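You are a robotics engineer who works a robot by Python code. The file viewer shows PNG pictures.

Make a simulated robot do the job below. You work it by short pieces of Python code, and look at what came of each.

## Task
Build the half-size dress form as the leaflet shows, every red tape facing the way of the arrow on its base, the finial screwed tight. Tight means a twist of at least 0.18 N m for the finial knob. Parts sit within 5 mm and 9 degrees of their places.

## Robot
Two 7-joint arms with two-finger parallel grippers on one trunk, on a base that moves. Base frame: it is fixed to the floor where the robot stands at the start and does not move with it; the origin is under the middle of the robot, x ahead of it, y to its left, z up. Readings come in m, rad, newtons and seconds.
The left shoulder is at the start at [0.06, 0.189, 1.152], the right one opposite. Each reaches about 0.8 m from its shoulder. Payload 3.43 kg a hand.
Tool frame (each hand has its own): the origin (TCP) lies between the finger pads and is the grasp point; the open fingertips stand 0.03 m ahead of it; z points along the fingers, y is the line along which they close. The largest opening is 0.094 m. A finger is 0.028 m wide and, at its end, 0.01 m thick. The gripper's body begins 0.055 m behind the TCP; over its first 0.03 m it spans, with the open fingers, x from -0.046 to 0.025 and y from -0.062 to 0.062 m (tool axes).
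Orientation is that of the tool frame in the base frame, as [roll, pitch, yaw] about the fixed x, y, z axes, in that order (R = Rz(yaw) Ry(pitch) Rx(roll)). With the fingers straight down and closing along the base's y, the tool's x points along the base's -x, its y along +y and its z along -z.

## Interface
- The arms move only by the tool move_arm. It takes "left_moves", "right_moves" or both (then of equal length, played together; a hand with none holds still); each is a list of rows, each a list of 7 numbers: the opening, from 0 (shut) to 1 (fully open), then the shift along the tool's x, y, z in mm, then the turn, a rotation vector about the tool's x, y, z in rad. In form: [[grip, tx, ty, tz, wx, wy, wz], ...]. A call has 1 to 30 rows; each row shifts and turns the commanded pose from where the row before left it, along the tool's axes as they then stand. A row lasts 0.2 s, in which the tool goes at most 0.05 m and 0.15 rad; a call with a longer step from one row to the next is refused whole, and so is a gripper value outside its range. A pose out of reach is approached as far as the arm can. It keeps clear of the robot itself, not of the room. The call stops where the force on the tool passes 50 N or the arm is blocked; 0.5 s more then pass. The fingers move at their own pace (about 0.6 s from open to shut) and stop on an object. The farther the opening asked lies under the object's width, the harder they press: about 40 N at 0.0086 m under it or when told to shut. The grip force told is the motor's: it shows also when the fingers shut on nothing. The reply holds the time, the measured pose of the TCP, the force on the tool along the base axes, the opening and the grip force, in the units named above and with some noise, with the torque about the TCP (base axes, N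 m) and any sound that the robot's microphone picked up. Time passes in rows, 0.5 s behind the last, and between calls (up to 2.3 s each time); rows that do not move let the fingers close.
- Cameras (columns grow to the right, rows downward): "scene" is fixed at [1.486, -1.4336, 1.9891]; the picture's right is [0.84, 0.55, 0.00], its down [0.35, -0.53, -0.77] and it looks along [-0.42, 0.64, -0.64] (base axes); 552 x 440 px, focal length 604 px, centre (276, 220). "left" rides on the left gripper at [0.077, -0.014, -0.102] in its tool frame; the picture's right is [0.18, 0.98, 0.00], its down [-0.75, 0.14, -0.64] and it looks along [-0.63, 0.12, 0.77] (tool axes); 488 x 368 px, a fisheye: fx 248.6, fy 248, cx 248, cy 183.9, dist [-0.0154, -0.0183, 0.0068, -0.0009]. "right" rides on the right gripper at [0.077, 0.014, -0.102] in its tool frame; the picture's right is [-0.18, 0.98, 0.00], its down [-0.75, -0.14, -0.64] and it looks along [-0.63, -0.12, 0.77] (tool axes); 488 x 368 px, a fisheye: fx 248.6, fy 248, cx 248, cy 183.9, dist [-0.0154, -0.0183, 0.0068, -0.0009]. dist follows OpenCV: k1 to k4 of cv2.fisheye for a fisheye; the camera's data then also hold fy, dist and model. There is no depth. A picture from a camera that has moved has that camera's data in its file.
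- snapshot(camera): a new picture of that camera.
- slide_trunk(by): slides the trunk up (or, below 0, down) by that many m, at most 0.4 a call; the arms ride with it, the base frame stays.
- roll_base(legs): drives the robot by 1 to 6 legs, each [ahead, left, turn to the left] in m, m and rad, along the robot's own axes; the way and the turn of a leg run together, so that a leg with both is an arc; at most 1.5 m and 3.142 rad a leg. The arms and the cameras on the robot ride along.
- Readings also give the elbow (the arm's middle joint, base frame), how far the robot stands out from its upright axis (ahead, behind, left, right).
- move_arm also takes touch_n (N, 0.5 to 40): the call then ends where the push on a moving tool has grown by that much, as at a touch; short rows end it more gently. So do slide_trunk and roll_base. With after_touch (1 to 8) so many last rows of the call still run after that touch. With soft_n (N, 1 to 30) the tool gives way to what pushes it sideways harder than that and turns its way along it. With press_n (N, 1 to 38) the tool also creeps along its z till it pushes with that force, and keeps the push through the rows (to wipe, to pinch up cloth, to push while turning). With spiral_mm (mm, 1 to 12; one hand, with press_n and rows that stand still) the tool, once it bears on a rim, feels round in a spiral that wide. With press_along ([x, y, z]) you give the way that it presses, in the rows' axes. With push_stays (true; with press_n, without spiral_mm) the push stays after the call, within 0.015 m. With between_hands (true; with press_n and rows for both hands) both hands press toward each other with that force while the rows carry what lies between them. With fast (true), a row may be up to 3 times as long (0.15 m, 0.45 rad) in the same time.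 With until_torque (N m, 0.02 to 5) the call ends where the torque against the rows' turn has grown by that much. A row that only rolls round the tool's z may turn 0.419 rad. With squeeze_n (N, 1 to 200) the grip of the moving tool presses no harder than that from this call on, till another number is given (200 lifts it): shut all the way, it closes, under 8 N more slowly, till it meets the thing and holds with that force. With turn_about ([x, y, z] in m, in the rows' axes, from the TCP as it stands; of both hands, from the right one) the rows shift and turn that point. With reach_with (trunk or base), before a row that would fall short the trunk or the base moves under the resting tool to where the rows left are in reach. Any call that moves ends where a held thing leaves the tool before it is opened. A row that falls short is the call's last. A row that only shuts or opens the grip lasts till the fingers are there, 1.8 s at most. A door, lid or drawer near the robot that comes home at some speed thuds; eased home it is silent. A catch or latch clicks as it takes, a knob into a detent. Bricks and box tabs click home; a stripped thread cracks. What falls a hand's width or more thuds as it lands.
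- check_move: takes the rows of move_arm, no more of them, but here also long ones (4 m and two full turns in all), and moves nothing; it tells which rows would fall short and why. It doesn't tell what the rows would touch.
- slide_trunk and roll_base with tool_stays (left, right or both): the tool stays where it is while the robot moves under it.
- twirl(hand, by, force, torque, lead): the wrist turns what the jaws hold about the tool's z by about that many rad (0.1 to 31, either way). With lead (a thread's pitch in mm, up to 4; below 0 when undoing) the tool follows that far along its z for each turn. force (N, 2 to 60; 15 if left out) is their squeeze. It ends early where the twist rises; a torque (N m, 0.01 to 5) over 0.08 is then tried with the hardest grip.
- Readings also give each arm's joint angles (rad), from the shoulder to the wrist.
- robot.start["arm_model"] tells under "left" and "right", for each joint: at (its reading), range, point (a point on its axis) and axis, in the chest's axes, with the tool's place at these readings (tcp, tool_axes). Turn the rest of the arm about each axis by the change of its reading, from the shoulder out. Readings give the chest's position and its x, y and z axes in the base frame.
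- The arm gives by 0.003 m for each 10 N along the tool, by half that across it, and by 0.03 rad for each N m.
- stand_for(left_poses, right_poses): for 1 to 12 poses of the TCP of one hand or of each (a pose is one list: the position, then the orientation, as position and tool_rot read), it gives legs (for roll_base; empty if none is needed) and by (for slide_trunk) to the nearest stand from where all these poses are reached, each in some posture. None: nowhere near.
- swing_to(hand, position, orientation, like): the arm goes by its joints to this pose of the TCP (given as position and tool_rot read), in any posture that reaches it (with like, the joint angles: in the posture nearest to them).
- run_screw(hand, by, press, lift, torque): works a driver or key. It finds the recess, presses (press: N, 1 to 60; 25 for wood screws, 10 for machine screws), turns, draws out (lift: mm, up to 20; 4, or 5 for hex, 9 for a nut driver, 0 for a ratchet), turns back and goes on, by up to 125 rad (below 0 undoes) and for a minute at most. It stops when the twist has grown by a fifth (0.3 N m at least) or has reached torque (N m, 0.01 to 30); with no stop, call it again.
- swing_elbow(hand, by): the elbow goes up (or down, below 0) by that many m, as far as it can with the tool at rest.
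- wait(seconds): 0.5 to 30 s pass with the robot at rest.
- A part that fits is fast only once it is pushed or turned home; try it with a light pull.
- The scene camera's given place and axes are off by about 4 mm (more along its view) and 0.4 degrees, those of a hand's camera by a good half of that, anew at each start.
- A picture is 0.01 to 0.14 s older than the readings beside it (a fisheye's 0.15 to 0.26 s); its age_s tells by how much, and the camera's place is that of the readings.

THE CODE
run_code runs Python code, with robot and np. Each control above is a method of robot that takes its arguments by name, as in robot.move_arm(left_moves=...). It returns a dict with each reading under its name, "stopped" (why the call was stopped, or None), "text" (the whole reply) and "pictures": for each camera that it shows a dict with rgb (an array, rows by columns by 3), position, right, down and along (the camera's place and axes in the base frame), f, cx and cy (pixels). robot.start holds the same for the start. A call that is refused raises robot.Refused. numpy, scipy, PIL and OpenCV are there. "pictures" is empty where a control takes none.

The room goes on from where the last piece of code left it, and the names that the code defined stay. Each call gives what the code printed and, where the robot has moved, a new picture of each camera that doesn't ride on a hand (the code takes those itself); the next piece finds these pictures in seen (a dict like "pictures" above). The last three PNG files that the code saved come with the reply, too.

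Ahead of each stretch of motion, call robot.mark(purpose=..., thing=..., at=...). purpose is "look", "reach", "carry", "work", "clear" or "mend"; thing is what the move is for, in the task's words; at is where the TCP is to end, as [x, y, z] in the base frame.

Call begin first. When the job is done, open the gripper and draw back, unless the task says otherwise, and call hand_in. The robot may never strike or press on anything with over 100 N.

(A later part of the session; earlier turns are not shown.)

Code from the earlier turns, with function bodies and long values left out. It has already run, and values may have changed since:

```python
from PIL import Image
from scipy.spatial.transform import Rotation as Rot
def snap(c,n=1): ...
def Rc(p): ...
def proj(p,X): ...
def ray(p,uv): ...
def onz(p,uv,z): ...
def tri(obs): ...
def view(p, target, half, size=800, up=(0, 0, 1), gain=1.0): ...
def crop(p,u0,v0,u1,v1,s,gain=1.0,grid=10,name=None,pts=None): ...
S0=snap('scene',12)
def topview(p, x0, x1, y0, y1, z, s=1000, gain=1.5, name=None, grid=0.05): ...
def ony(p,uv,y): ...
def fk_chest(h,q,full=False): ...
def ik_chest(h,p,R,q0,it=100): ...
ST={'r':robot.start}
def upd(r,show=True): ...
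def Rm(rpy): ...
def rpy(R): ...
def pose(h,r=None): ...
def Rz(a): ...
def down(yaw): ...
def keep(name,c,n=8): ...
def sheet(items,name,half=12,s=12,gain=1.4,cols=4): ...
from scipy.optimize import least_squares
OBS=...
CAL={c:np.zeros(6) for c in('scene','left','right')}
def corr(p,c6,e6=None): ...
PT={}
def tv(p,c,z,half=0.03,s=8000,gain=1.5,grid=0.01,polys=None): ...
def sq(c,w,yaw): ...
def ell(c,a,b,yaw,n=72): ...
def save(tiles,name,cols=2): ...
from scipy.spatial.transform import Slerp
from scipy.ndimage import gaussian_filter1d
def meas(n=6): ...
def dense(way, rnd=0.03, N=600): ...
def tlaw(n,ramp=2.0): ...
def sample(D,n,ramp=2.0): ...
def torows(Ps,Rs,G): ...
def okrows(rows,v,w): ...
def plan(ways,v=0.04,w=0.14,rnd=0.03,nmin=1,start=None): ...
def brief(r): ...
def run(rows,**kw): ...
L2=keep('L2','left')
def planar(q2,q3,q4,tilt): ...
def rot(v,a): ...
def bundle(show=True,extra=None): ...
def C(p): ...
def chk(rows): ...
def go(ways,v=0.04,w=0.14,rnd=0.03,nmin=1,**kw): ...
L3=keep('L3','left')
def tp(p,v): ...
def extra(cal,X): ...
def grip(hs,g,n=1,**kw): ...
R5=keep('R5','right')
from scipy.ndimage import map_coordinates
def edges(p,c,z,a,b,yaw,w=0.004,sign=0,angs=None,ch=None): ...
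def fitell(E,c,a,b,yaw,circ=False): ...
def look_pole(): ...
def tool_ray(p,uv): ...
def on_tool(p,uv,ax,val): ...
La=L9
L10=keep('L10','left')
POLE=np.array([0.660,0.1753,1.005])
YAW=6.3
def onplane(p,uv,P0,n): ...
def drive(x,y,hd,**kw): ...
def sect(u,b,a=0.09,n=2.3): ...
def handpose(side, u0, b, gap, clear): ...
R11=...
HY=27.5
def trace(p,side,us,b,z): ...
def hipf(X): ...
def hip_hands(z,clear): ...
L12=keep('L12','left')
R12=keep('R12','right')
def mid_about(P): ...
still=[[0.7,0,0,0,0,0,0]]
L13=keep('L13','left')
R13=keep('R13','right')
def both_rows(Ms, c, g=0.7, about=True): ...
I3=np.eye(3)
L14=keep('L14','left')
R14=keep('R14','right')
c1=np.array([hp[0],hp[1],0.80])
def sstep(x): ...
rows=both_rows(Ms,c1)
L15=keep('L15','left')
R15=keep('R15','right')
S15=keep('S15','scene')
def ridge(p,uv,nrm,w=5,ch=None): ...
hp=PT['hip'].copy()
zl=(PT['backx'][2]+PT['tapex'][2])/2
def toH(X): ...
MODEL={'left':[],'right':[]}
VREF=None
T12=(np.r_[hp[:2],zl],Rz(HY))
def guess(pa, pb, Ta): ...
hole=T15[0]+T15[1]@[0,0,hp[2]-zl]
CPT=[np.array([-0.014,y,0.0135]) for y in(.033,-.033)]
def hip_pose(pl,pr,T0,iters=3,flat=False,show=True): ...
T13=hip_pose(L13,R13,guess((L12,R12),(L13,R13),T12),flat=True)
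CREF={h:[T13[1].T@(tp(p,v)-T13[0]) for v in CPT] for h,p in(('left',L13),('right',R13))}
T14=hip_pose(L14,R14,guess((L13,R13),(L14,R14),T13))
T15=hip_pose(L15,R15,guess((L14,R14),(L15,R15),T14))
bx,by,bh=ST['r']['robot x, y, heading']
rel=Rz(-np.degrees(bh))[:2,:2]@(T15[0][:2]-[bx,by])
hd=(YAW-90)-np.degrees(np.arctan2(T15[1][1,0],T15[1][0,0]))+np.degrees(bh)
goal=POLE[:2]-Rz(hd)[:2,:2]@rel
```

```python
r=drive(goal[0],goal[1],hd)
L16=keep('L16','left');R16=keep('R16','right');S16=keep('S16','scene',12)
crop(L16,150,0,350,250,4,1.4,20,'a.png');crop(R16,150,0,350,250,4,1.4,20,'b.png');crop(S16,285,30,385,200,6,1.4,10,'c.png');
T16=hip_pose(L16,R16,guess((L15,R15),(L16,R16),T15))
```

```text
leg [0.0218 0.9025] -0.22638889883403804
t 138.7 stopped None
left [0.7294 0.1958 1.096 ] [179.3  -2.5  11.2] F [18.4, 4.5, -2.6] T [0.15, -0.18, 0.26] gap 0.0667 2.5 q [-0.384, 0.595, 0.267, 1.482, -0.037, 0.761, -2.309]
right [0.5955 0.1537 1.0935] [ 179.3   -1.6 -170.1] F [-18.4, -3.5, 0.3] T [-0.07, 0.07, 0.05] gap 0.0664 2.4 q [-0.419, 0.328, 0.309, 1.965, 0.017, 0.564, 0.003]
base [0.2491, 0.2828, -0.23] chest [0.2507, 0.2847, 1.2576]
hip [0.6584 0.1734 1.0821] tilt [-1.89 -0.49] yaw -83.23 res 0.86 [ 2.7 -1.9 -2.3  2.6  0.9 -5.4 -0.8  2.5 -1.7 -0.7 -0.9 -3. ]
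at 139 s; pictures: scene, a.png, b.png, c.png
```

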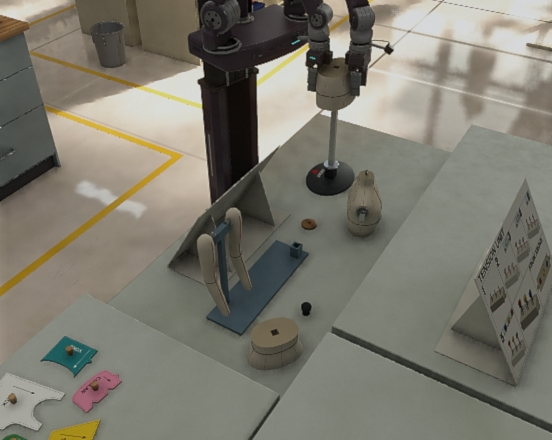

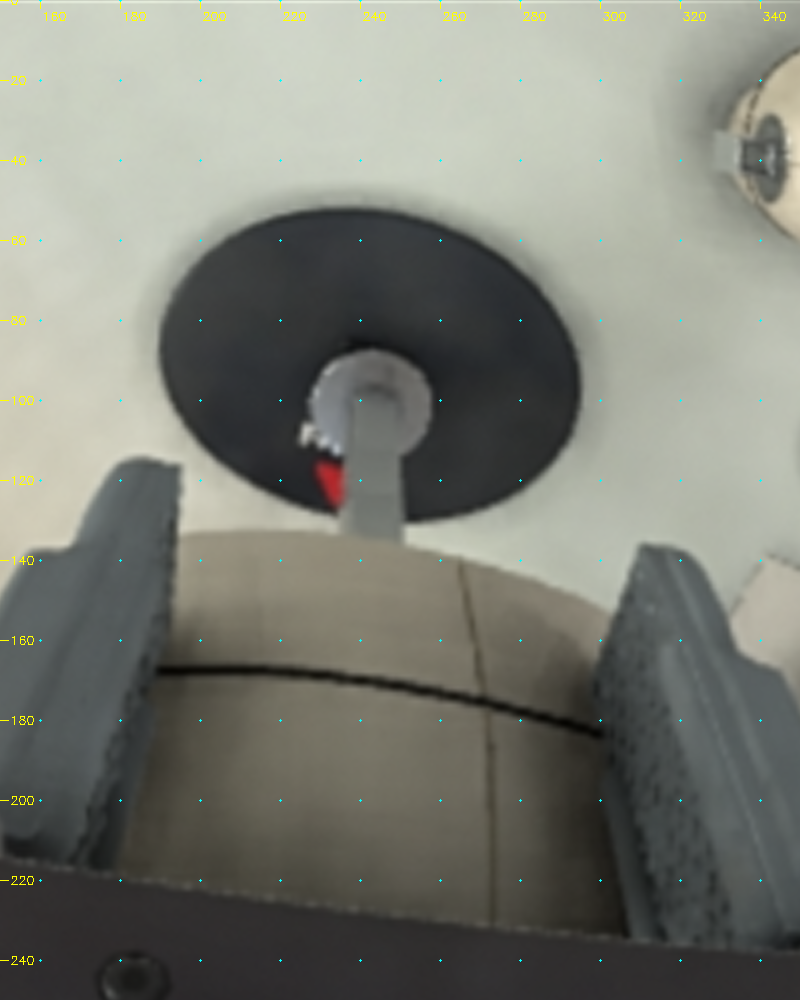

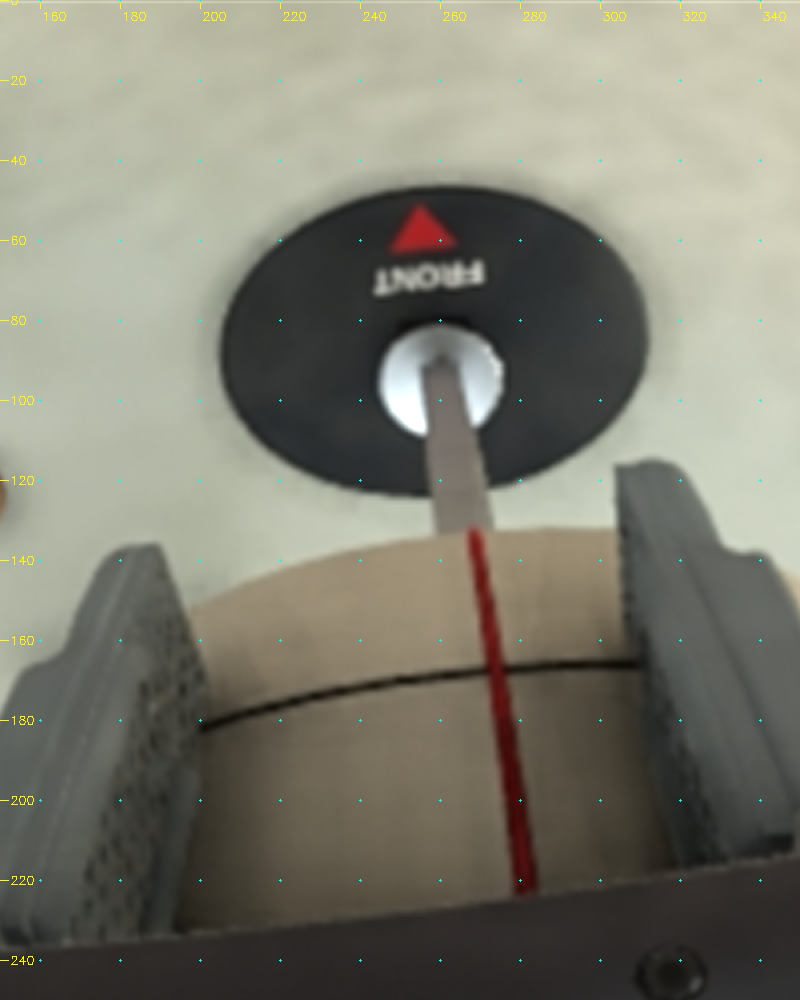

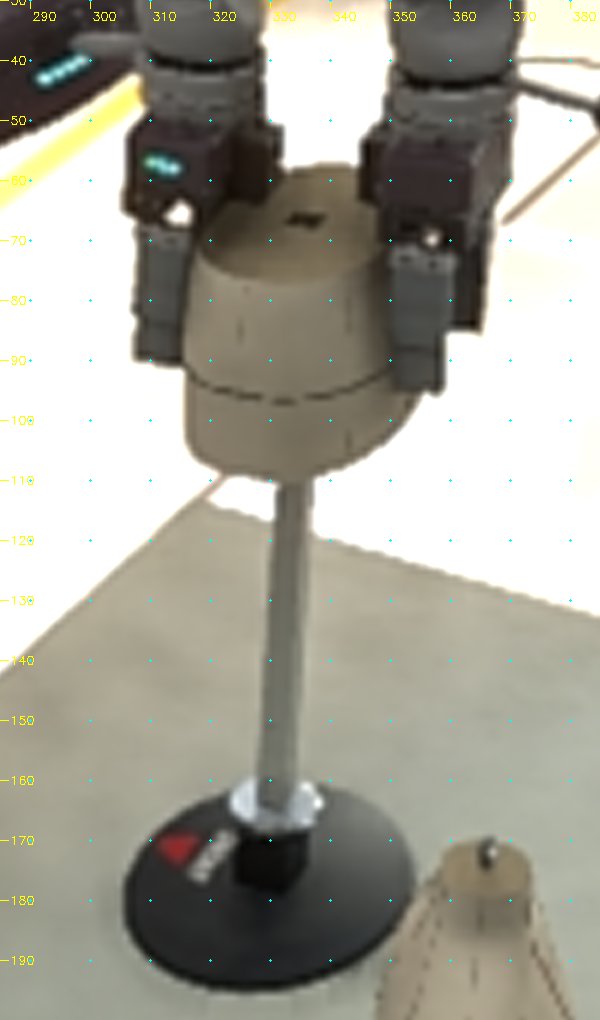

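```python
def step_edge(p,uv,nrm,w=4,sign=0,ch=None):
    im=p['f32'].mean(2) if ch is None else p['f32']@np.array(ch)
    ss=np.linspace(-w,w,int(20*w)+1);q=np.array(uv)+ss[:,None]*nrm;v=map_coordinates(im,[q[:,1],q[:,0]],order=3)
    g=np.gradient(gaussian_filter1d(v,4));g=np.abs(g) if sign==0 else g*sign;i=g.argmax()
    return (ss[i],g[i]*10) if 2<i<len(ss)-3 else (None,0)
def fit_stand(p,B,skip=35,show=True):
    # base ellipse and collar seen in one hand picture
    cp=C(p);away=np.degrees(np.arctan2(*(B[:2]-cp['position'][:2])[::-1]))
    an=[a for a in range(0,360,5) if abs((a+YAW-away+180)%360-180)>skip]
    b=fitell(edges(p,B,0.713,.084,.109,YAW,0.007,1,an),B,.084,.109,YAW)
    an=[a for a in range(0,360,6) if abs((a-away+180)%360-180)>50]
    c=fitell(edges(p,b[0],0.766,.0275,.0275,0,0.004,-1,an),B,.027,.027,0,True)
    if show: print('base',b,'\ncollar',c)
    return b[0],c[0]
B=np.array([0.660,0.176,0.713])
for p in (L10,L16,R16): fit_stand(p,B)
def pole_offsets(p,B,zs,yaw=6.5,ch=None):
    cp=C(p);o=[]
    for z in zs:
        cs=np.array([np.r_[q,z] for q in sq(B,.018,yaw)]);uv=proj(cp,cs);ax=proj(cp,np.r_[B[:2],z+.01])-proj(cp,np.r_[B[:2],z]);nr=np.array([ax[1],-ax[0]]);nr/=np.linalg.norm(nr)
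        if nr[0]<0: nr=-nr
        s=uv@nr;a=step_edge(p,uv[s.argmin()],nr,3,0,ch);b=step_edge(p,uv[s.argmax()],nr,3,0,ch)
        sc=0.018/(s.max()-s.min())
        D=np.linalg.norm(np.r_[B[:2],z]-cp['position'])/cp['f']
        o.append((z,*(np.nan if x[0] is None else round(x[0]*D*1000,1) for x in(a,b))))
    return o
for p in (L16,R16): print(pole_offsets(p,POLE,np.arange(0.83,0.97,0.02)))
print(pole_offsets(S16,POLE,np.arange(0.83,0.99,0.02)))
hole=T16[0]+T16[1]@[0,0,hp[2]-zl]
sheet([(S16,proj(C(S16),hole),2)],'a.png',cols=1,s=20);print(proj(C(S16),hole),proj(C(S16),np.r_[POLE[:2],hole[2]]))
```

```text
base (array([0.6605, 0.1763, 0.0841, 0.1098, 6.3238]), np.float64(0.10044817266193634), 58) 
collar (array([0.6615, 0.1761, 0.0278, 0.027 , 0.3436]), np.float64(0.18402581075271557), 44)
base (array([0.6611, 0.1772, 0.0846, 0.1094, 6.007 ]), np.float64(0.16262081268200534), 58) 
collar (array([0.66  , 0.1767, 0.0277, 0.027 , 5.6575]), np.float64(0.3014973545163687), 44)
base (array([0.6585, 0.1736, 0.0839, 0.1092, 6.3622]), np.float64(0.13005924035688124), 58) 
collar (array([0.66  , 0.1739, 0.0276, 0.027 , 0.1589]), np.float64(0.1935012999119367), 43)
[(np.float64(0.83), np.float64(-1.6), np.float64(4.0)), (np.float64(0.85), np.float64(-1.2), np.float64(-0.9)), (np.float64(0.87), np.float64(-1.9), np.float64(-1.0)), (np.float64(0.89), np.float64(-1.4), np.float64(-0.7)), (np.float64(0.91), np.float64(1.8), np.float64(-0.8)), (np.float64(0.93), np.float64(0.2), np.float64(0.7)), (np.float64(0.9500000000000001), np.float64(0.5), np.float64(1.5)), (np.float64(0.9700000000000001), np.float64(-0.8), np.float64(-0.2))]
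[(np.float64(0.83), np.float64(-2.7), np.float64(-2.6)), (np.float64(0.85), np.float64(-2.6), np.float64(1.8)), (np.float64(0.87), np.float64(-1.6), np.float64(-1.6)), (np.float64(0.89), np.float64(-2.3), np.float64(-1.5)), (np.float64(0.91), np.float64(-0.3), np.float64(-2.2)), (np.float64(0.93), np.float64(-1.0), np.float64(-1.8)), (np.float64(0.9500000000000001), np.float64(1.4), np.float64(-2.8)), (np.float64(0.9700000000000001), np.float64(0.4), np.float64(-1.0))]
[(np.float64(0.83), np.float64(-1.1), np.float64(-3.6)), (np.float64(0.85), np.float64(-1.8), np.float64(-1.4)), (np.float64(0.87), np.float64(-2.5), np.float64(-2.5)), (np.float64(0.89), np.float64(-0.7), np.float64(-5.3)), (np.float64(0.91), np.float64(-1.7), np.float64(-1.4)), (np.float64(0.93), np.float64(-2.1), np.float64(-2.8)), (np.float64(0.9500000000000001), np.float64(-0.7), np.float64(-0.3)), (np.float64(0.9700000000000001), np.float64(-1.4), np.float64(-1.7)), (np.float64(0.9900000000000001), np.float64(-8.6), np.float64(4.5))]
[336.3386  67.2754] [337.6463  67.2616]
at 139 s; pictures: a.png
```

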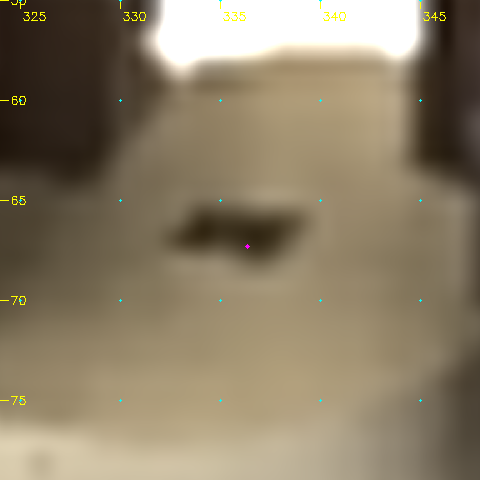

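```python
def joint_hip(pl,pr,T0,B0,show=True,holeuv=None,ps_=None):
    ps={'left':pl,'right':pr};c,R=T0;cs={h:corr(ps[h],CAL[h]) for h in ps}
    tg=[(h,X,nr,(lambda uv:uv+ridge(ps[h],uv,nr,5,(0,1,0))*nr)(proj(cs[h],c+R@X))) for h in MODEL for X,nr in MODEL[h]]
    st={}
    for h in ps:
        b,cl=fit_stand(ps[h],B0,show=False)
        P3=[np.r_[b[:2]+(Rz(b[4])@[x,y,0])[:2],0.713] for x,y in((0,0),(0,.1),(0,-.1))]+[np.r_[cl[:2],0.766]]
        st[h]=proj(cs[h],np.array(P3))
    def f(x):
        R2=Rot.from_rotvec(x[3:6]).as_matrix()@R;c2=c+x[:3];e={'left':x[6:12],'right':x[12:18]};Bx=x[18:20];yb=x[20]
        cc={h:corr(ps[h],CAL[h],e[h]) for h in ps}
        o=[(proj(cc[h],c2+R2@X)-uv)@nr/1.0 for h,X,nr,uv in tg]
        for h in ps:
            o+=list(e[h]/np.r_[[.001]*3,[.003]*3])
            Rw=Rc(cc[h])@Rc(cs[h]).T
            for v,ref in zip(CPT,CREF[h]):
                X=cc[h]['position']+Rw@(tp(ps[h],v)-cs[h]['position']);o+=list((R2.T@(X-c2)-ref)/[0.001,0.0005,0.0005])
            P3=[np.r_[Bx+(Rz(yb*1000)@[x_,y_,0])[:2],0.713] for x_,y_ in((0,0),(0,.1),(0,-.1))]+[np.r_[Bx+x[21:23],0.766]]
            o+=list(((proj(cc[h],np.array(P3))-st[h])/0.35).ravel())
        o+=list(x[21:23]/0.0005)
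        return np.array(o)
    s=least_squares(f,np.r_[np.zeros(18),B0[:2],YAW/1000,0,0],x_scale=0.001)
    x=s.x;c=c+x[:3];R=Rot.from_rotvec(x[3:6]).as_matrix()@R;Bx=x[18:20]+x[21:23]
    bot=c+R@[0,0,-0.049]
    if show: print('hip bottom',bot,'tilt',np.degrees(R[:2,2]).round(2),'yaw+90',(np.degrees(np.arctan2(R[1,0],R[0,0]))+90).round(2),'| pole',Bx,'yaw',x[20]*1000,'| d mm',(Bx-bot[:2])*1000,'e',(x[6:18]*1000).round(1),'res',np.abs(s.fun).mean())
    return (c,R),Bx,x[20]*1000
Tj,Bx,yb=joint_hip(L16,R16,T16,B)
```

```text
hip bottom [0.6602 0.1736 1.033 ] tilt [-2.09 -0.47] yaw+90 5.79 | pole [0.6596 0.1752] yaw 6.204801441504391 | d mm [-0.5523  1.6357] e [ 0.9 -0.6 -1.3 -5.1  1.2 -1.1  0.3 -1.3 -0.8 -3.8  2.   1.1] res 0.5426101635842686
at 139 s; pictures: none, as the robot has not moved
```

```python
def hip_targets(T,bot_t,yaw_t,pitch=None,tiltgain=1.0):
    c,R=T;bot=c+R@[0,0,-0.049];Rt=Rz(yaw_t-90);Rw=Rt@R.T
    rv=Rot.from_matrix(Rw).as_rotvec();rv[:2]*=tiltgain;Rw=Rot.from_rotvec(rv).as_matrix();o={}
    for h in('left','right'):
        p,Rh=pose(h);v=np.array([-0.014,0,0.0135]);X=np.array(bot_t)+Rw@(p+Rh@v-bot);Rn=Rw@Rh
        e=rpy(Rn);e[1]=rpy(Rh)[1] if pitch is None else np.radians(pitch);Rn=Rm(e);o[h]=(X-Rn@v,Rn)
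    return o
def lin_rows(tg,n,g=0.7,hold=0):
    rows={}
    for h in tg:
        D=dense([(*pose(h),g),(*tg[h],g)]);rows[h+'_moves']=torows(*sample(D,n))+[[g,0,0,0,0,0,0]]*hold
    return rows
tg=hip_targets(Tj,[Bx[0]+0.0001,Bx[1]-0.0004,1.012],6.3,pitch=-0.7)
for h in tg: print(h,tg[h][0]-pose(h)[0],np.degrees(rpy(tg[h][1])))
r=run(lin_rows(tg,5,hold=2),press_n=16,between_hands=True)
L17=keep('L17','left');R17=keep('R17','right');S17=keep('S17','scene',12)
T17=hip_pose(L17,R17,guess((L16,R16),(L17,R17),T16))
Tj,Bx,yb=joint_hip(L17,R17,T17,B)
hole=Tj[0]+Tj[1]@[0,0,hp[2]-zl]
sheet([(S17,proj(C(S17),hole),2)],'a.png',cols=1,s=20);print(proj(C(S17),hole),proj(C(S17),np.r_[Bx,hole[2]]))
print(pole_offsets(S17,Bx,np.arange(0.83,0.97,0.02)))
```

```text
left [ 0.0015  0.0024 -0.0237] [179.2852  -0.7     11.7465]
right [ 0.0012  0.001  -0.0192] [ 179.4345   -0.7    -169.5431]
t 140.3 stopped None
left [0.7309 0.1986 1.074 ] [179.5  -0.7  11.6] F [17.3, 3.0, -0.8] T [0.07, -0.21, 0.33] gap 0.0667 2.8 q [-0.368, 0.646, 0.279, 1.457, -0.005, 0.74, -2.34]
right [0.5982 0.1548 1.0751] [ 179.4   -1.3 -169.7] F [-16.0, -2.5, -1.8] T [-0.06, 0.17, 0.16] gap 0.0664 2.1 q [-0.422, 0.367, 0.337, 1.957, 0.021, 0.503, -0.003]
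>> left joints allow a turn about the tool's z of: [0.524, -5.236]
>> right joints allow a turn about the tool's z of: [2.967, -2.967]
base [0.2491, 0.2827, -0.23] chest [0.2511, 0.2848, 1.2575]
hip [0.66   0.1752 1.0617] tilt [-0.19 -0.18] yaw -83.49 res 0.6 [ 1.4 -2.  -0.8  1.4 -1.1 -3.7  0.1  4.6 -0.3  0.2  3.  -1.6]
hip bottom [0.6605 0.1752 1.0127] tilt [-0.35 -0.14] yaw+90 6.1 | pole [0.6603 0.1752] yaw 6.117276674385439 | d mm [-0.1922  0.0454] e [ 0.5 -0.8 -1.1 -5.2 -0.3 -1.6 -0.1 -1.  -1.  -4.7  0.9  0.9] res 0.43752655755756836
[337.1342  73.1953] [337.3051  73.1953]
[(np.float64(0.83), np.float64(-1.1), np.float64(-3.9)), (np.float64(0.85), np.float64(-2.1), np.float64(-1.8)), (np.float64(0.87), np.float64(-2.5), np.float64(-2.5)), (np.float64(0.89), np.float64(-1.1), np.float64(-3.9)), (np.float64(0.91), np.float64(-1.7), np.float64(-1.7)), (np.float64(0.93), np.float64(-2.4), np.float64(-2.8)), (np.float64(0.9500000000000001), np.float64(-1.0), np.float64(-0.3)), (np.float64(0.9700000000000001), np.float64(2.1), np.float64(8.6))]
at 140 s; pictures: scene, a.png
```

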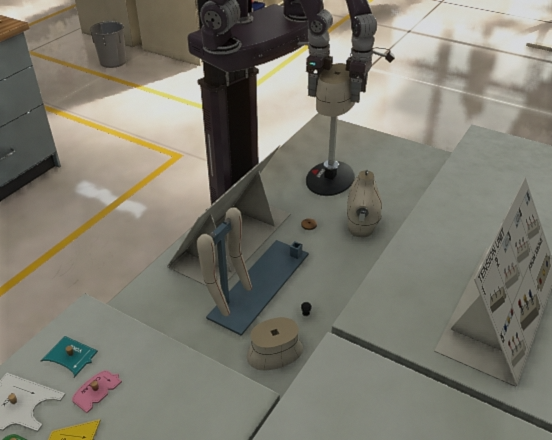

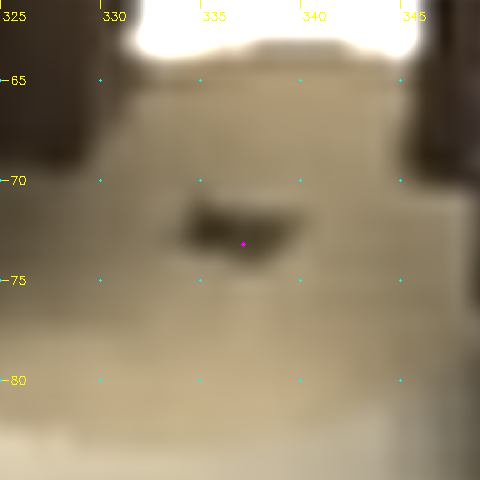

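```python
def hip_down(dz,n,dxy=(0,0),hold=0):
    rows=both_rows([(np.r_[dxy,-dz]*k,I3) for k in tlaw(n)[1:]],Tj[0])
    for k in rows: rows[k]+=still*hold
    return rows
try:
    r=run(hip_down(0.04,10),press_n=16,between_hands=True,touch_n=4)
except robot.Refused as e: print('refused',e)
L18=keep('L18','left');R18=keep('R18','right')
T18=hip_pose(L18,R18,guess((L17,R17),(L18,R18),T17))
Tj,Bx,yb=joint_hip(L18,R18,T18,B)
```

```text
t 142.8 stopped None
left [0.7307 0.1997 1.0327] [179.3  -0.7  11.6] F [16.4, 1.3, -0.9] T [0.16, -0.15, 0.37] gap 0.0667 2.4 q [-0.368, 0.716, 0.316, 1.436, -0.003, 0.654, -2.342]
right [0.5975 0.1548 1.0354] [ 179.4   -1.3 -169.6] F [-16.4, -2.6, -2.2] T [-0.14, 0.21, 0.07] gap 0.0664 2.5 q [-0.421, 0.454, 0.389, 1.925, 0.028, 0.394, -0.012]
>> left joints allow a turn about the tool's z of: [0.524, -5.236]
>> right joints allow a turn about the tool's z of: [2.967, -2.967]
base [0.2491, 0.2827, -0.23] chest [0.2513, 0.2848, 1.2575]
hip [0.6593 0.1748 1.0208] tilt [0.37 0.01] yaw -83.29 res 0.52 [ 0.2 -0.3 -0.2  0.2  1.2 -3.2 -0.5  4.8  1.4 -0.4  3.  -0.1]
hip bottom [0.6595 0.1748 0.9723] tilt [-0.06 -0.08] yaw+90 6.13 | pole [0.6593 0.175 ] yaw 6.268464574449778 | d mm [-0.1566  0.1547] e [ 0.6 -0.4 -1.  -6.6  0.7 -2.2  0.2 -0.9 -0.6 -5.4  1.7  2.2] res 0.557040494856114
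at 143 s; pictures: scene
```

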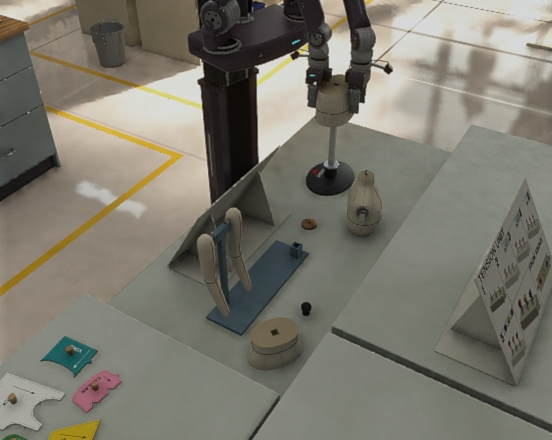

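```python
r=run(hip_down(0.212,16),press_n=16,between_hands=True,touch_n=5)
L19=keep('L19','left');R19=keep('R19','right');S19=keep('S19','scene',12)
T19=hip_pose(L19,R19,guess((L18,R18),(L19,R19),T18))
crop(S19,285,60,385,210,6.5,1.5,10,'c.png');save([crop(L19,130,0,370,250,2.5,1.4,20),crop(R19,130,0,370,250,2.5,1.4,20)],'a.png')
```

```text
t 151.7 stopped stopped in row 16 (right hand): the force on the tool changed by as much as was asked; the commanded pose now lies on the row's line, as far along as the tool got
left [0.731  0.1976 0.831 ] [179.3  -0.8  11.7] F [1.4, 1.1, -0.6] T [-0.02, -0.01, -0.02] gap 0.066 0.3 q [-0.368, 1.243, 0.365, 1.096, -0.002, 0.415, -2.339]
right [0.5981 0.1536 0.8317] [ 179.2   -1.5 -169.5] F [-0.3, 0.1, -0.2] T [-0.02, -0.04, 0.0] gap 0.0661 0.1 q [-0.419, 1.011, 0.559, 1.518, 0.166, 0.079, -0.157]
>> left joints allow a turn about the tool's z of: [0.524, -5.236]
>> right joints allow a turn about the tool's z of: [5.236, -2.967]
>> stopped in row 16 (right hand): the force on the tool changed by as much as was asked; the commanded pose now lies on the row's line, as far along as the tool got
base [0.2491, 0.2827, -0.23] chest [0.2521, 0.2842, 1.2566]
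hip [0.6604 0.1743 0.8184] tilt [-0.3  -0.08] yaw -83.29 res 0.54 [ 1.8 -2.5 -0.1  1.8 -1.4 -3.2  0.2  3.1 -0.1  0.2  1.6 -2.3]
at 152 s; pictures: scene, c.png, a.png
```

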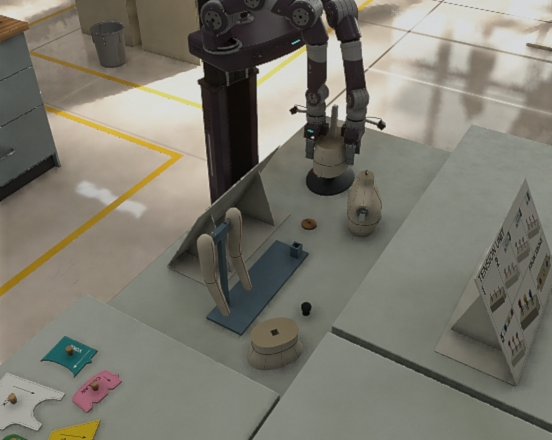

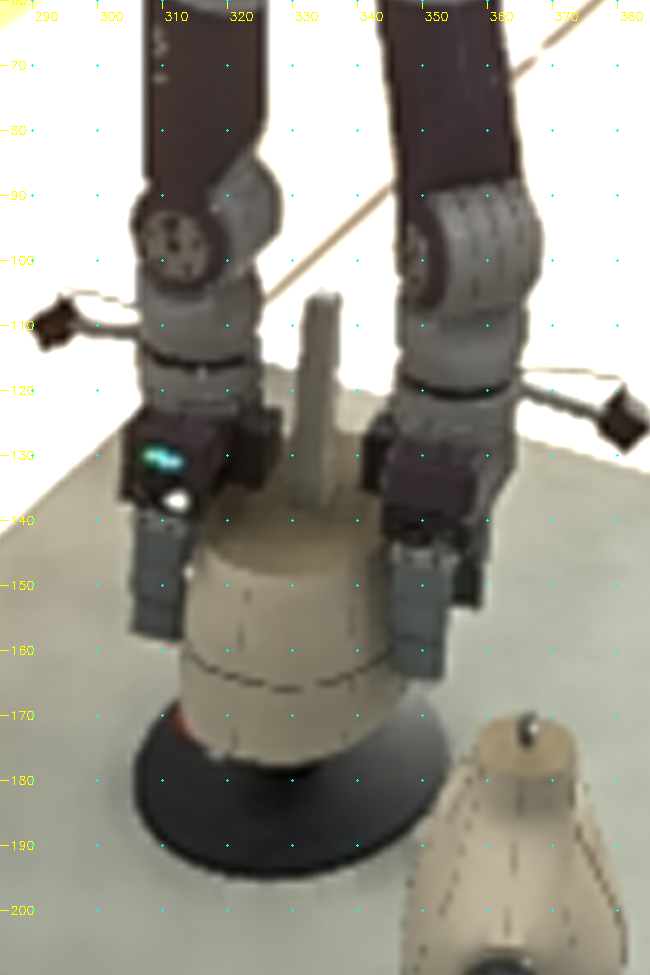

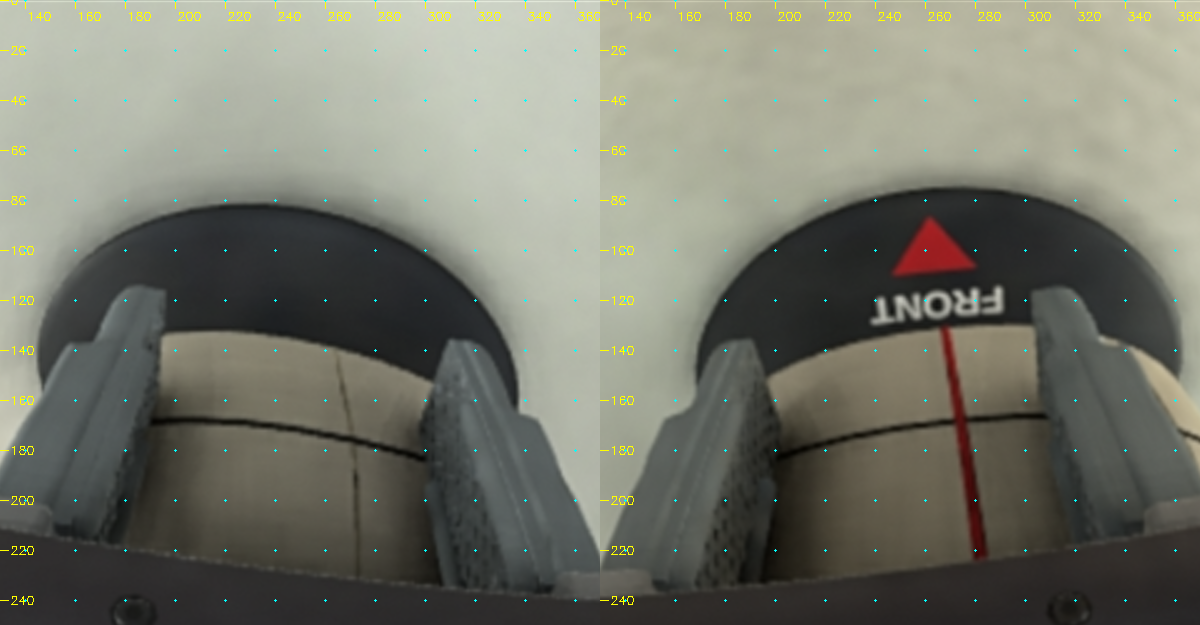

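```python
wp=PT['waist'];print(wp)
for p,ch in((S0,(0.7,0,-1)),(L3,(0.7,0,-1)),(L2,(0.7,0,-1))):
    E=edges(p,wp,wp[2],.064,.046,53,0.006,0,ch=ch);print('waist top',fitell(E,wp,.064,.046,53))
save([tv(p,wp,wp[2],0.09,3200,1.4,0.02,polys=[sq(wp,.019,53),ell(wp,.064,.046,53)]) for p in (S0,L3,L2,R5)],'a.png')
save([tv(p,wp,0.762,0.09,3200,1.4,0.02,polys=[ell(wp,.062,.044,53)]) for p in (S0,L3,L2,La)],'b.png')
Image.fromarray(view(La,(wp[0],wp[1],0.745),0.12,800,gain=1.4)).save('c.png')
```

```text
[ 0.9237 -0.5931  0.7822]
waist top (array([ 0.9245, -0.5932,  0.065 ,  0.047 , 60.7877]), np.float64(0.8319807835505452), 72)
waist top (array([ 0.9214, -0.5906,  0.0639,  0.0456, 54.1258]), np.float64(0.6233268197333326), 72)
waist top (array([ 0.9224, -0.5914,  0.0633,  0.0462, 51.0277]), np.float64(0.735609972601718), 72)
at 152 s; pictures: a.png, b.png, c.png
```

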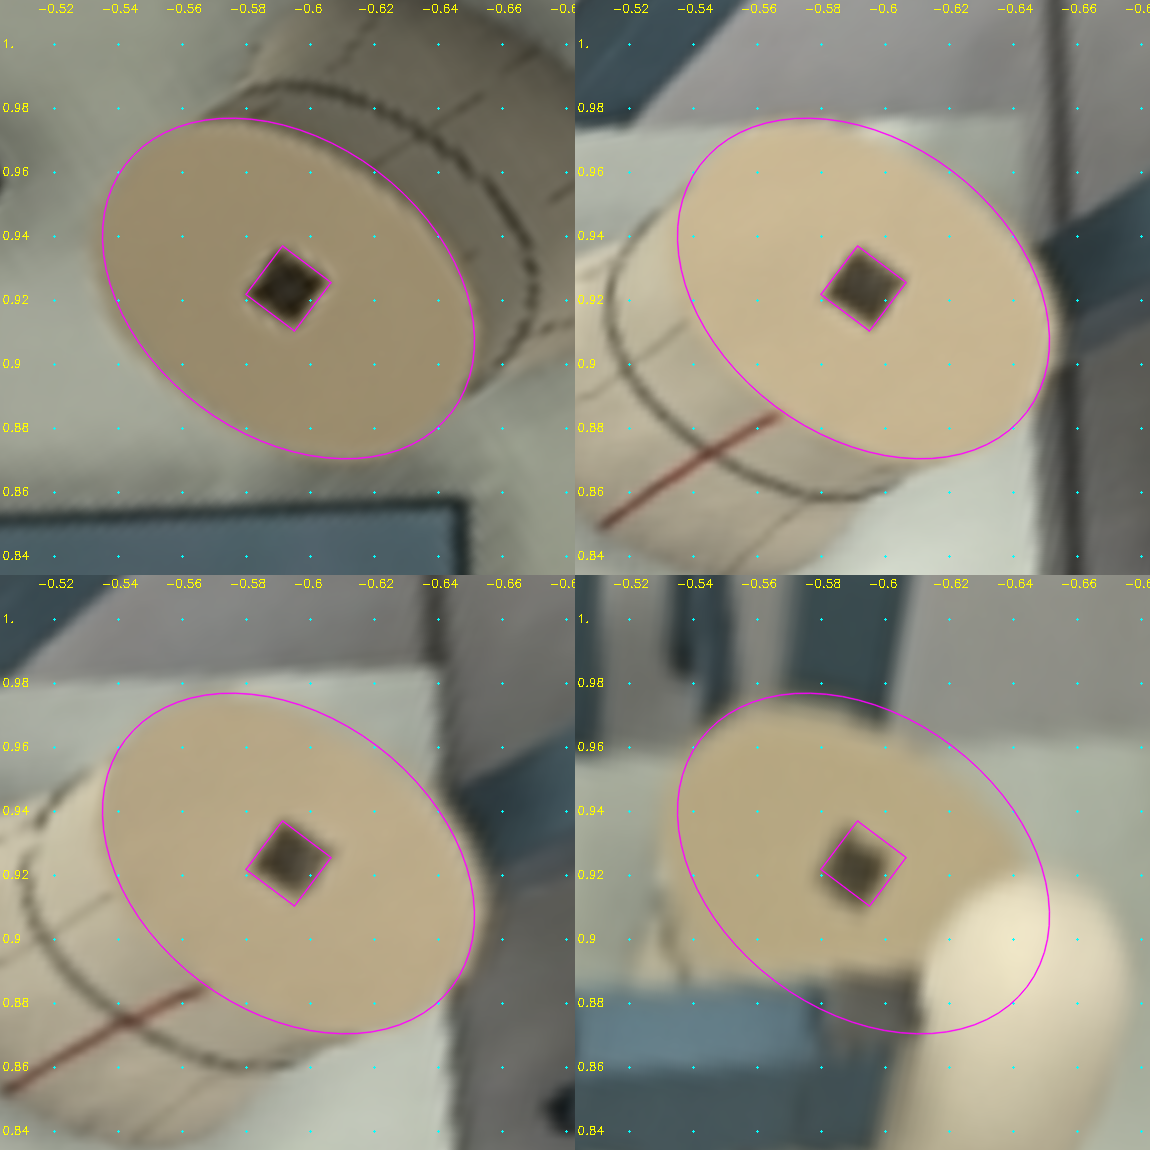

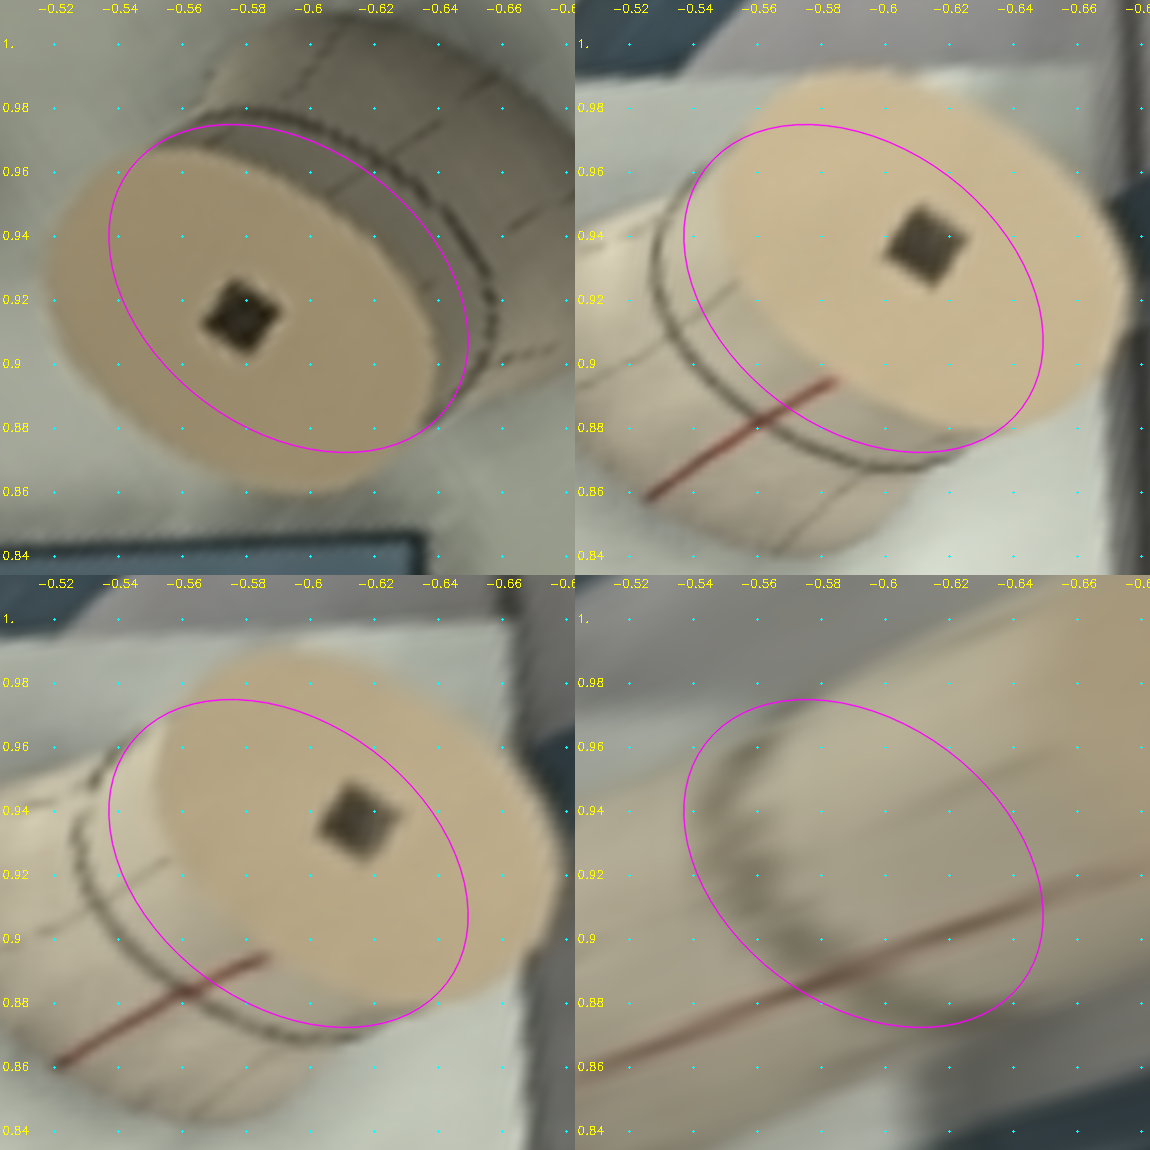

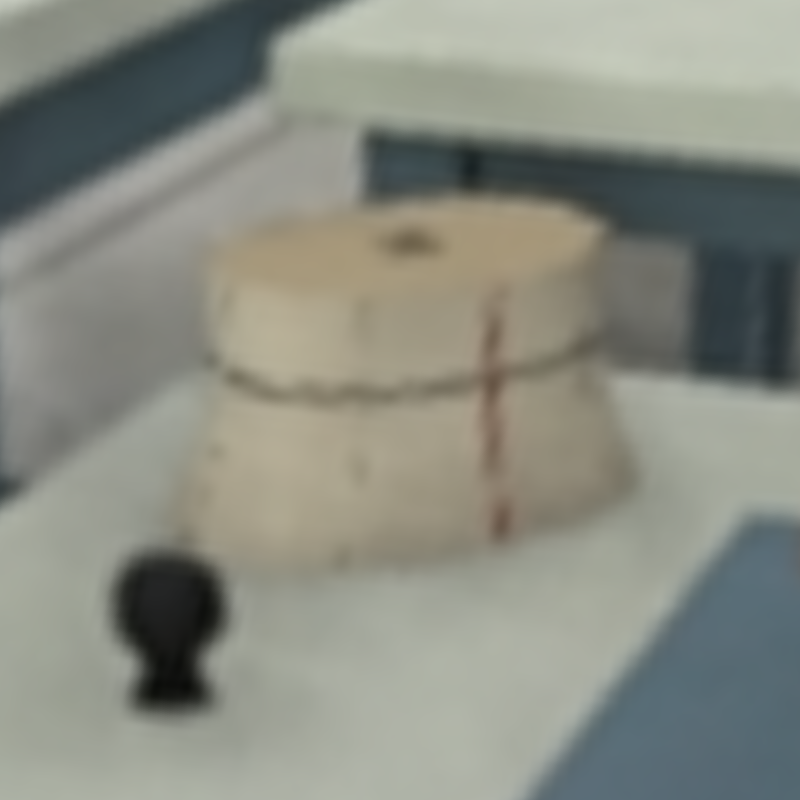

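```python
def relw(x,y,z,yaw):
    bx,by,bh=ST['r']['robot x, y, heading'];a=np.degrees(bh)
    return np.r_[np.array([bx,by])+Rz(a)[:2,:2]@[x,y],z],down(yaw+a)
def yawto(R0,R1,k): return Slerp([0,1],Rot.from_matrix([R0,R1]))(k).as_matrix()
robot.mark(purpose='clear',thing='hip block',at=[0.70,0.22,1.10])
ways={}
for h,tgt in(('left',relw(0.46,0.05,1.10,0)),('right',relw(0.47,-0.20,1.10,-127))):
    p,R=pose(h);out=R[:,0].copy();out[2]=0
    ways[h]=[(p+out*0.014+[0,0,0.004],R,0.7),(p+out*0.022+[0,0,0.11],R,0.7),(p+out*0.022+[0,0,0.22],R,0.7),(*tgt,1.0 if h=='right' else 0.6)]
rows=plan(ways,v=0.045,w=0.148,rnd=0.012)
a=np.array(rows['left_moves']);print(a[:8].round(1))
if chk(rows): r=run(rows)
L20=keep('L20','left');S20=keep('S20','scene',12)
crop(S20,295,85,375,205,8,1.4,10,'c.png');crop(L20,100,0,400,220,4,1.3,20,'a.png');
```

```text
[[  0.7  12.4   0.1  -6.2   0.    0.    0. ]
 [  0.7   5.1   0.5 -36.2   0.    0.    0. ]
 [  0.7   4.    0.6 -44.3   0.    0.    0. ]
 [  0.7   2.4   0.6 -44.4   0.    0.    0. ]
 [  0.7   0.6   0.6 -44.5   0.    0.    0. ]
 [  0.7   0.5   0.4 -42.    0.    0.   -0. ]
 [  0.7  -1.8  -1.6  -4.7   0.    0.   -0.1]
 [  0.7  -1.7  -2.   -2.6   0.    0.   -0.1]]
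rows 26 every row is in reach
t 158.3 stopped None
left [0.7079 0.2269 1.1009] [179.9   0.  166.5] F [0.5, 0.6, 0.3] T [0.01, -0.02, 0.0] gap 0.0565 0.0 q [-0.34, 0.476, 0.346, 1.567, -0.002, 0.75, 0.335]
right [ 0.6583 -0.0184  1.1017] [179.9  -0.1  39.9] F [0.0, -1.0, 1.1] T [-0.01, -0.02, 0.01] gap 0.0923 0.0 q [0.035, 0.469, 0.271, 1.7, 0.0, 0.698, 2.182]
>> left joints allow a turn about the tool's z of: [3.316, -2.618]
>> right joints allow a turn about the tool's z of: [0.698, -5.061]
base [0.2491, 0.2827, -0.23] chest [0.2505, 0.2831, 1.2575]
at 158 s; pictures: scene, c.png, a.png
```

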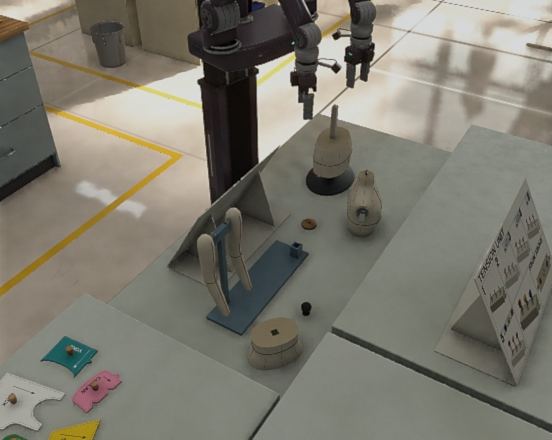

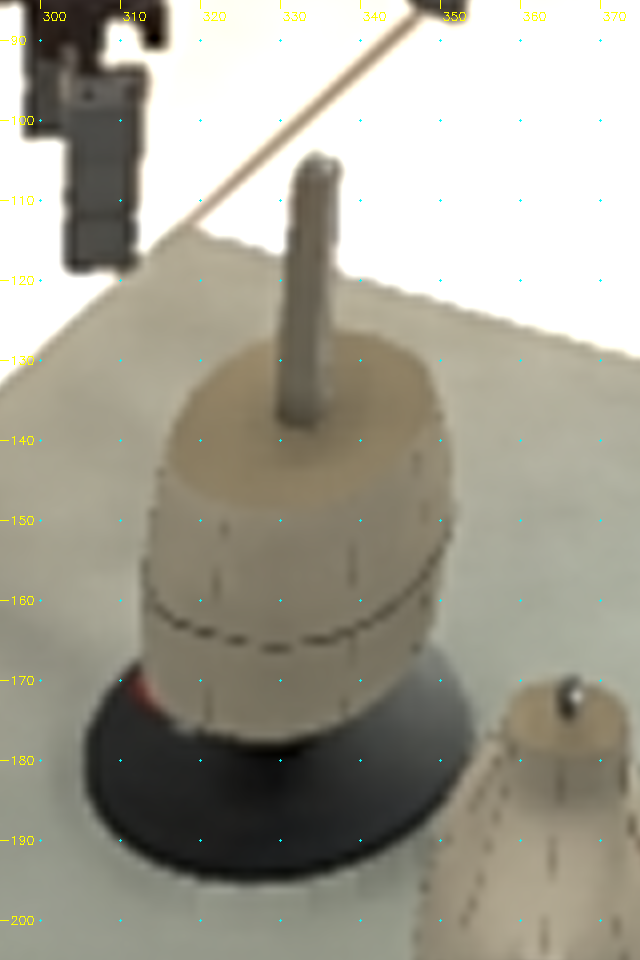

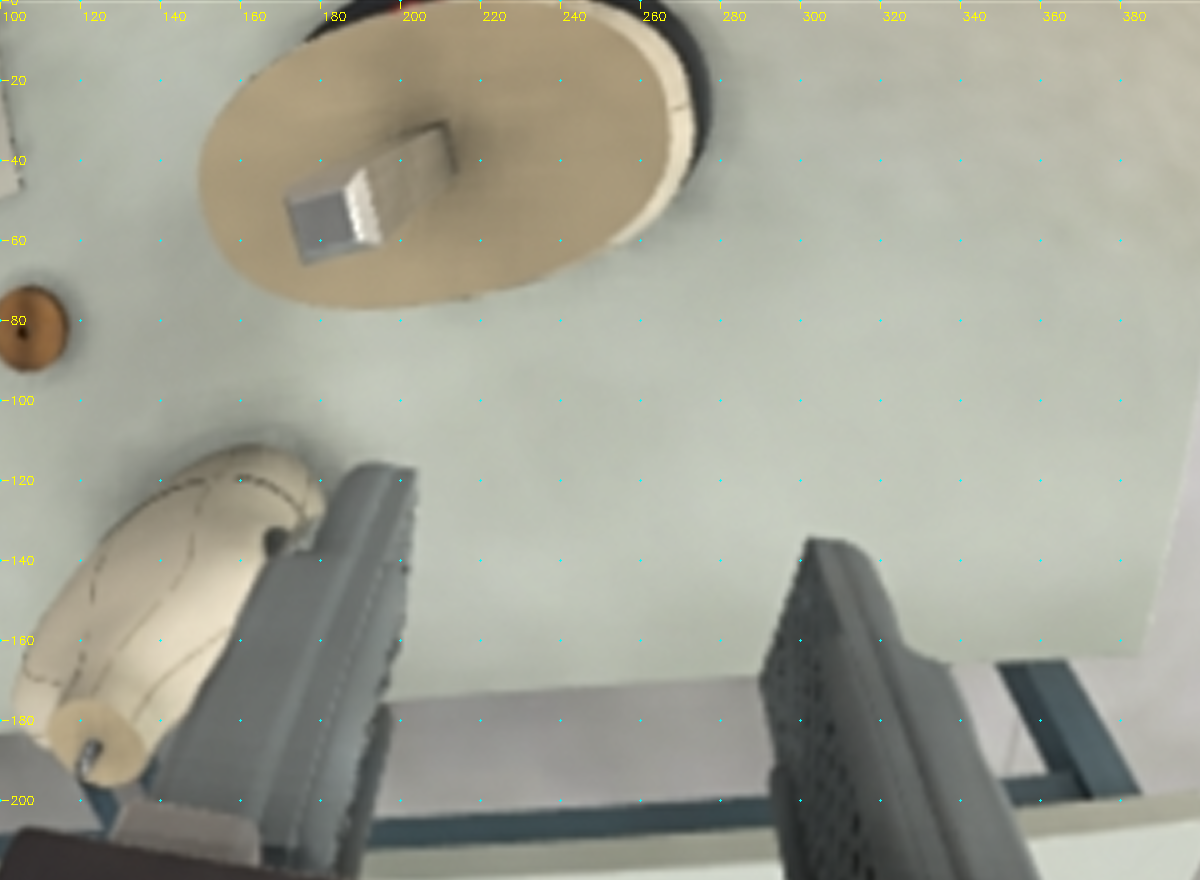

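```python
R20=keep('R20','right')
robot.mark(purpose='reach',thing='waist block',at=[0.903,-0.621,0.775])
r=drive(0.41,-0.425,0)
L21=keep('L21','left');R21=keep('R21','right')
crop(L21,0,0,488,260,2.6,1.3,20,'a.png');crop(R21,0,0,488,260,2.6,1.3,20,'b.png');crop(R20,0,0,488,260,2.6,1.3,20,'c.png');
```

```text
leg [ 0.2416 -0.6861] 0.23
t 162.8 stopped None
left [ 0.8652 -0.3927  1.1017] [179.8  -0.1 178.9] F [-0.6, 0.2, -0.2] T [0.0, 0.02, 0.0] gap 0.0565 0.0 q [-0.34, 0.475, 0.346, 1.569, -0.002, 0.75, 0.335]
right [ 0.87   -0.6428  1.1016] [-179.9   -0.1   52.3] F [-0.6, -0.1, -1.3] T [-0.02, -0.01, 0.01] gap 0.0923 0.0 q [0.035, 0.471, 0.269, 1.7, 0.0, 0.698, 2.182]
base [0.4052, -0.4318, -0.013] chest [0.4074, -0.4341, 1.2558]
at 163 s; pictures: scene, a.png, b.png, c.png
```

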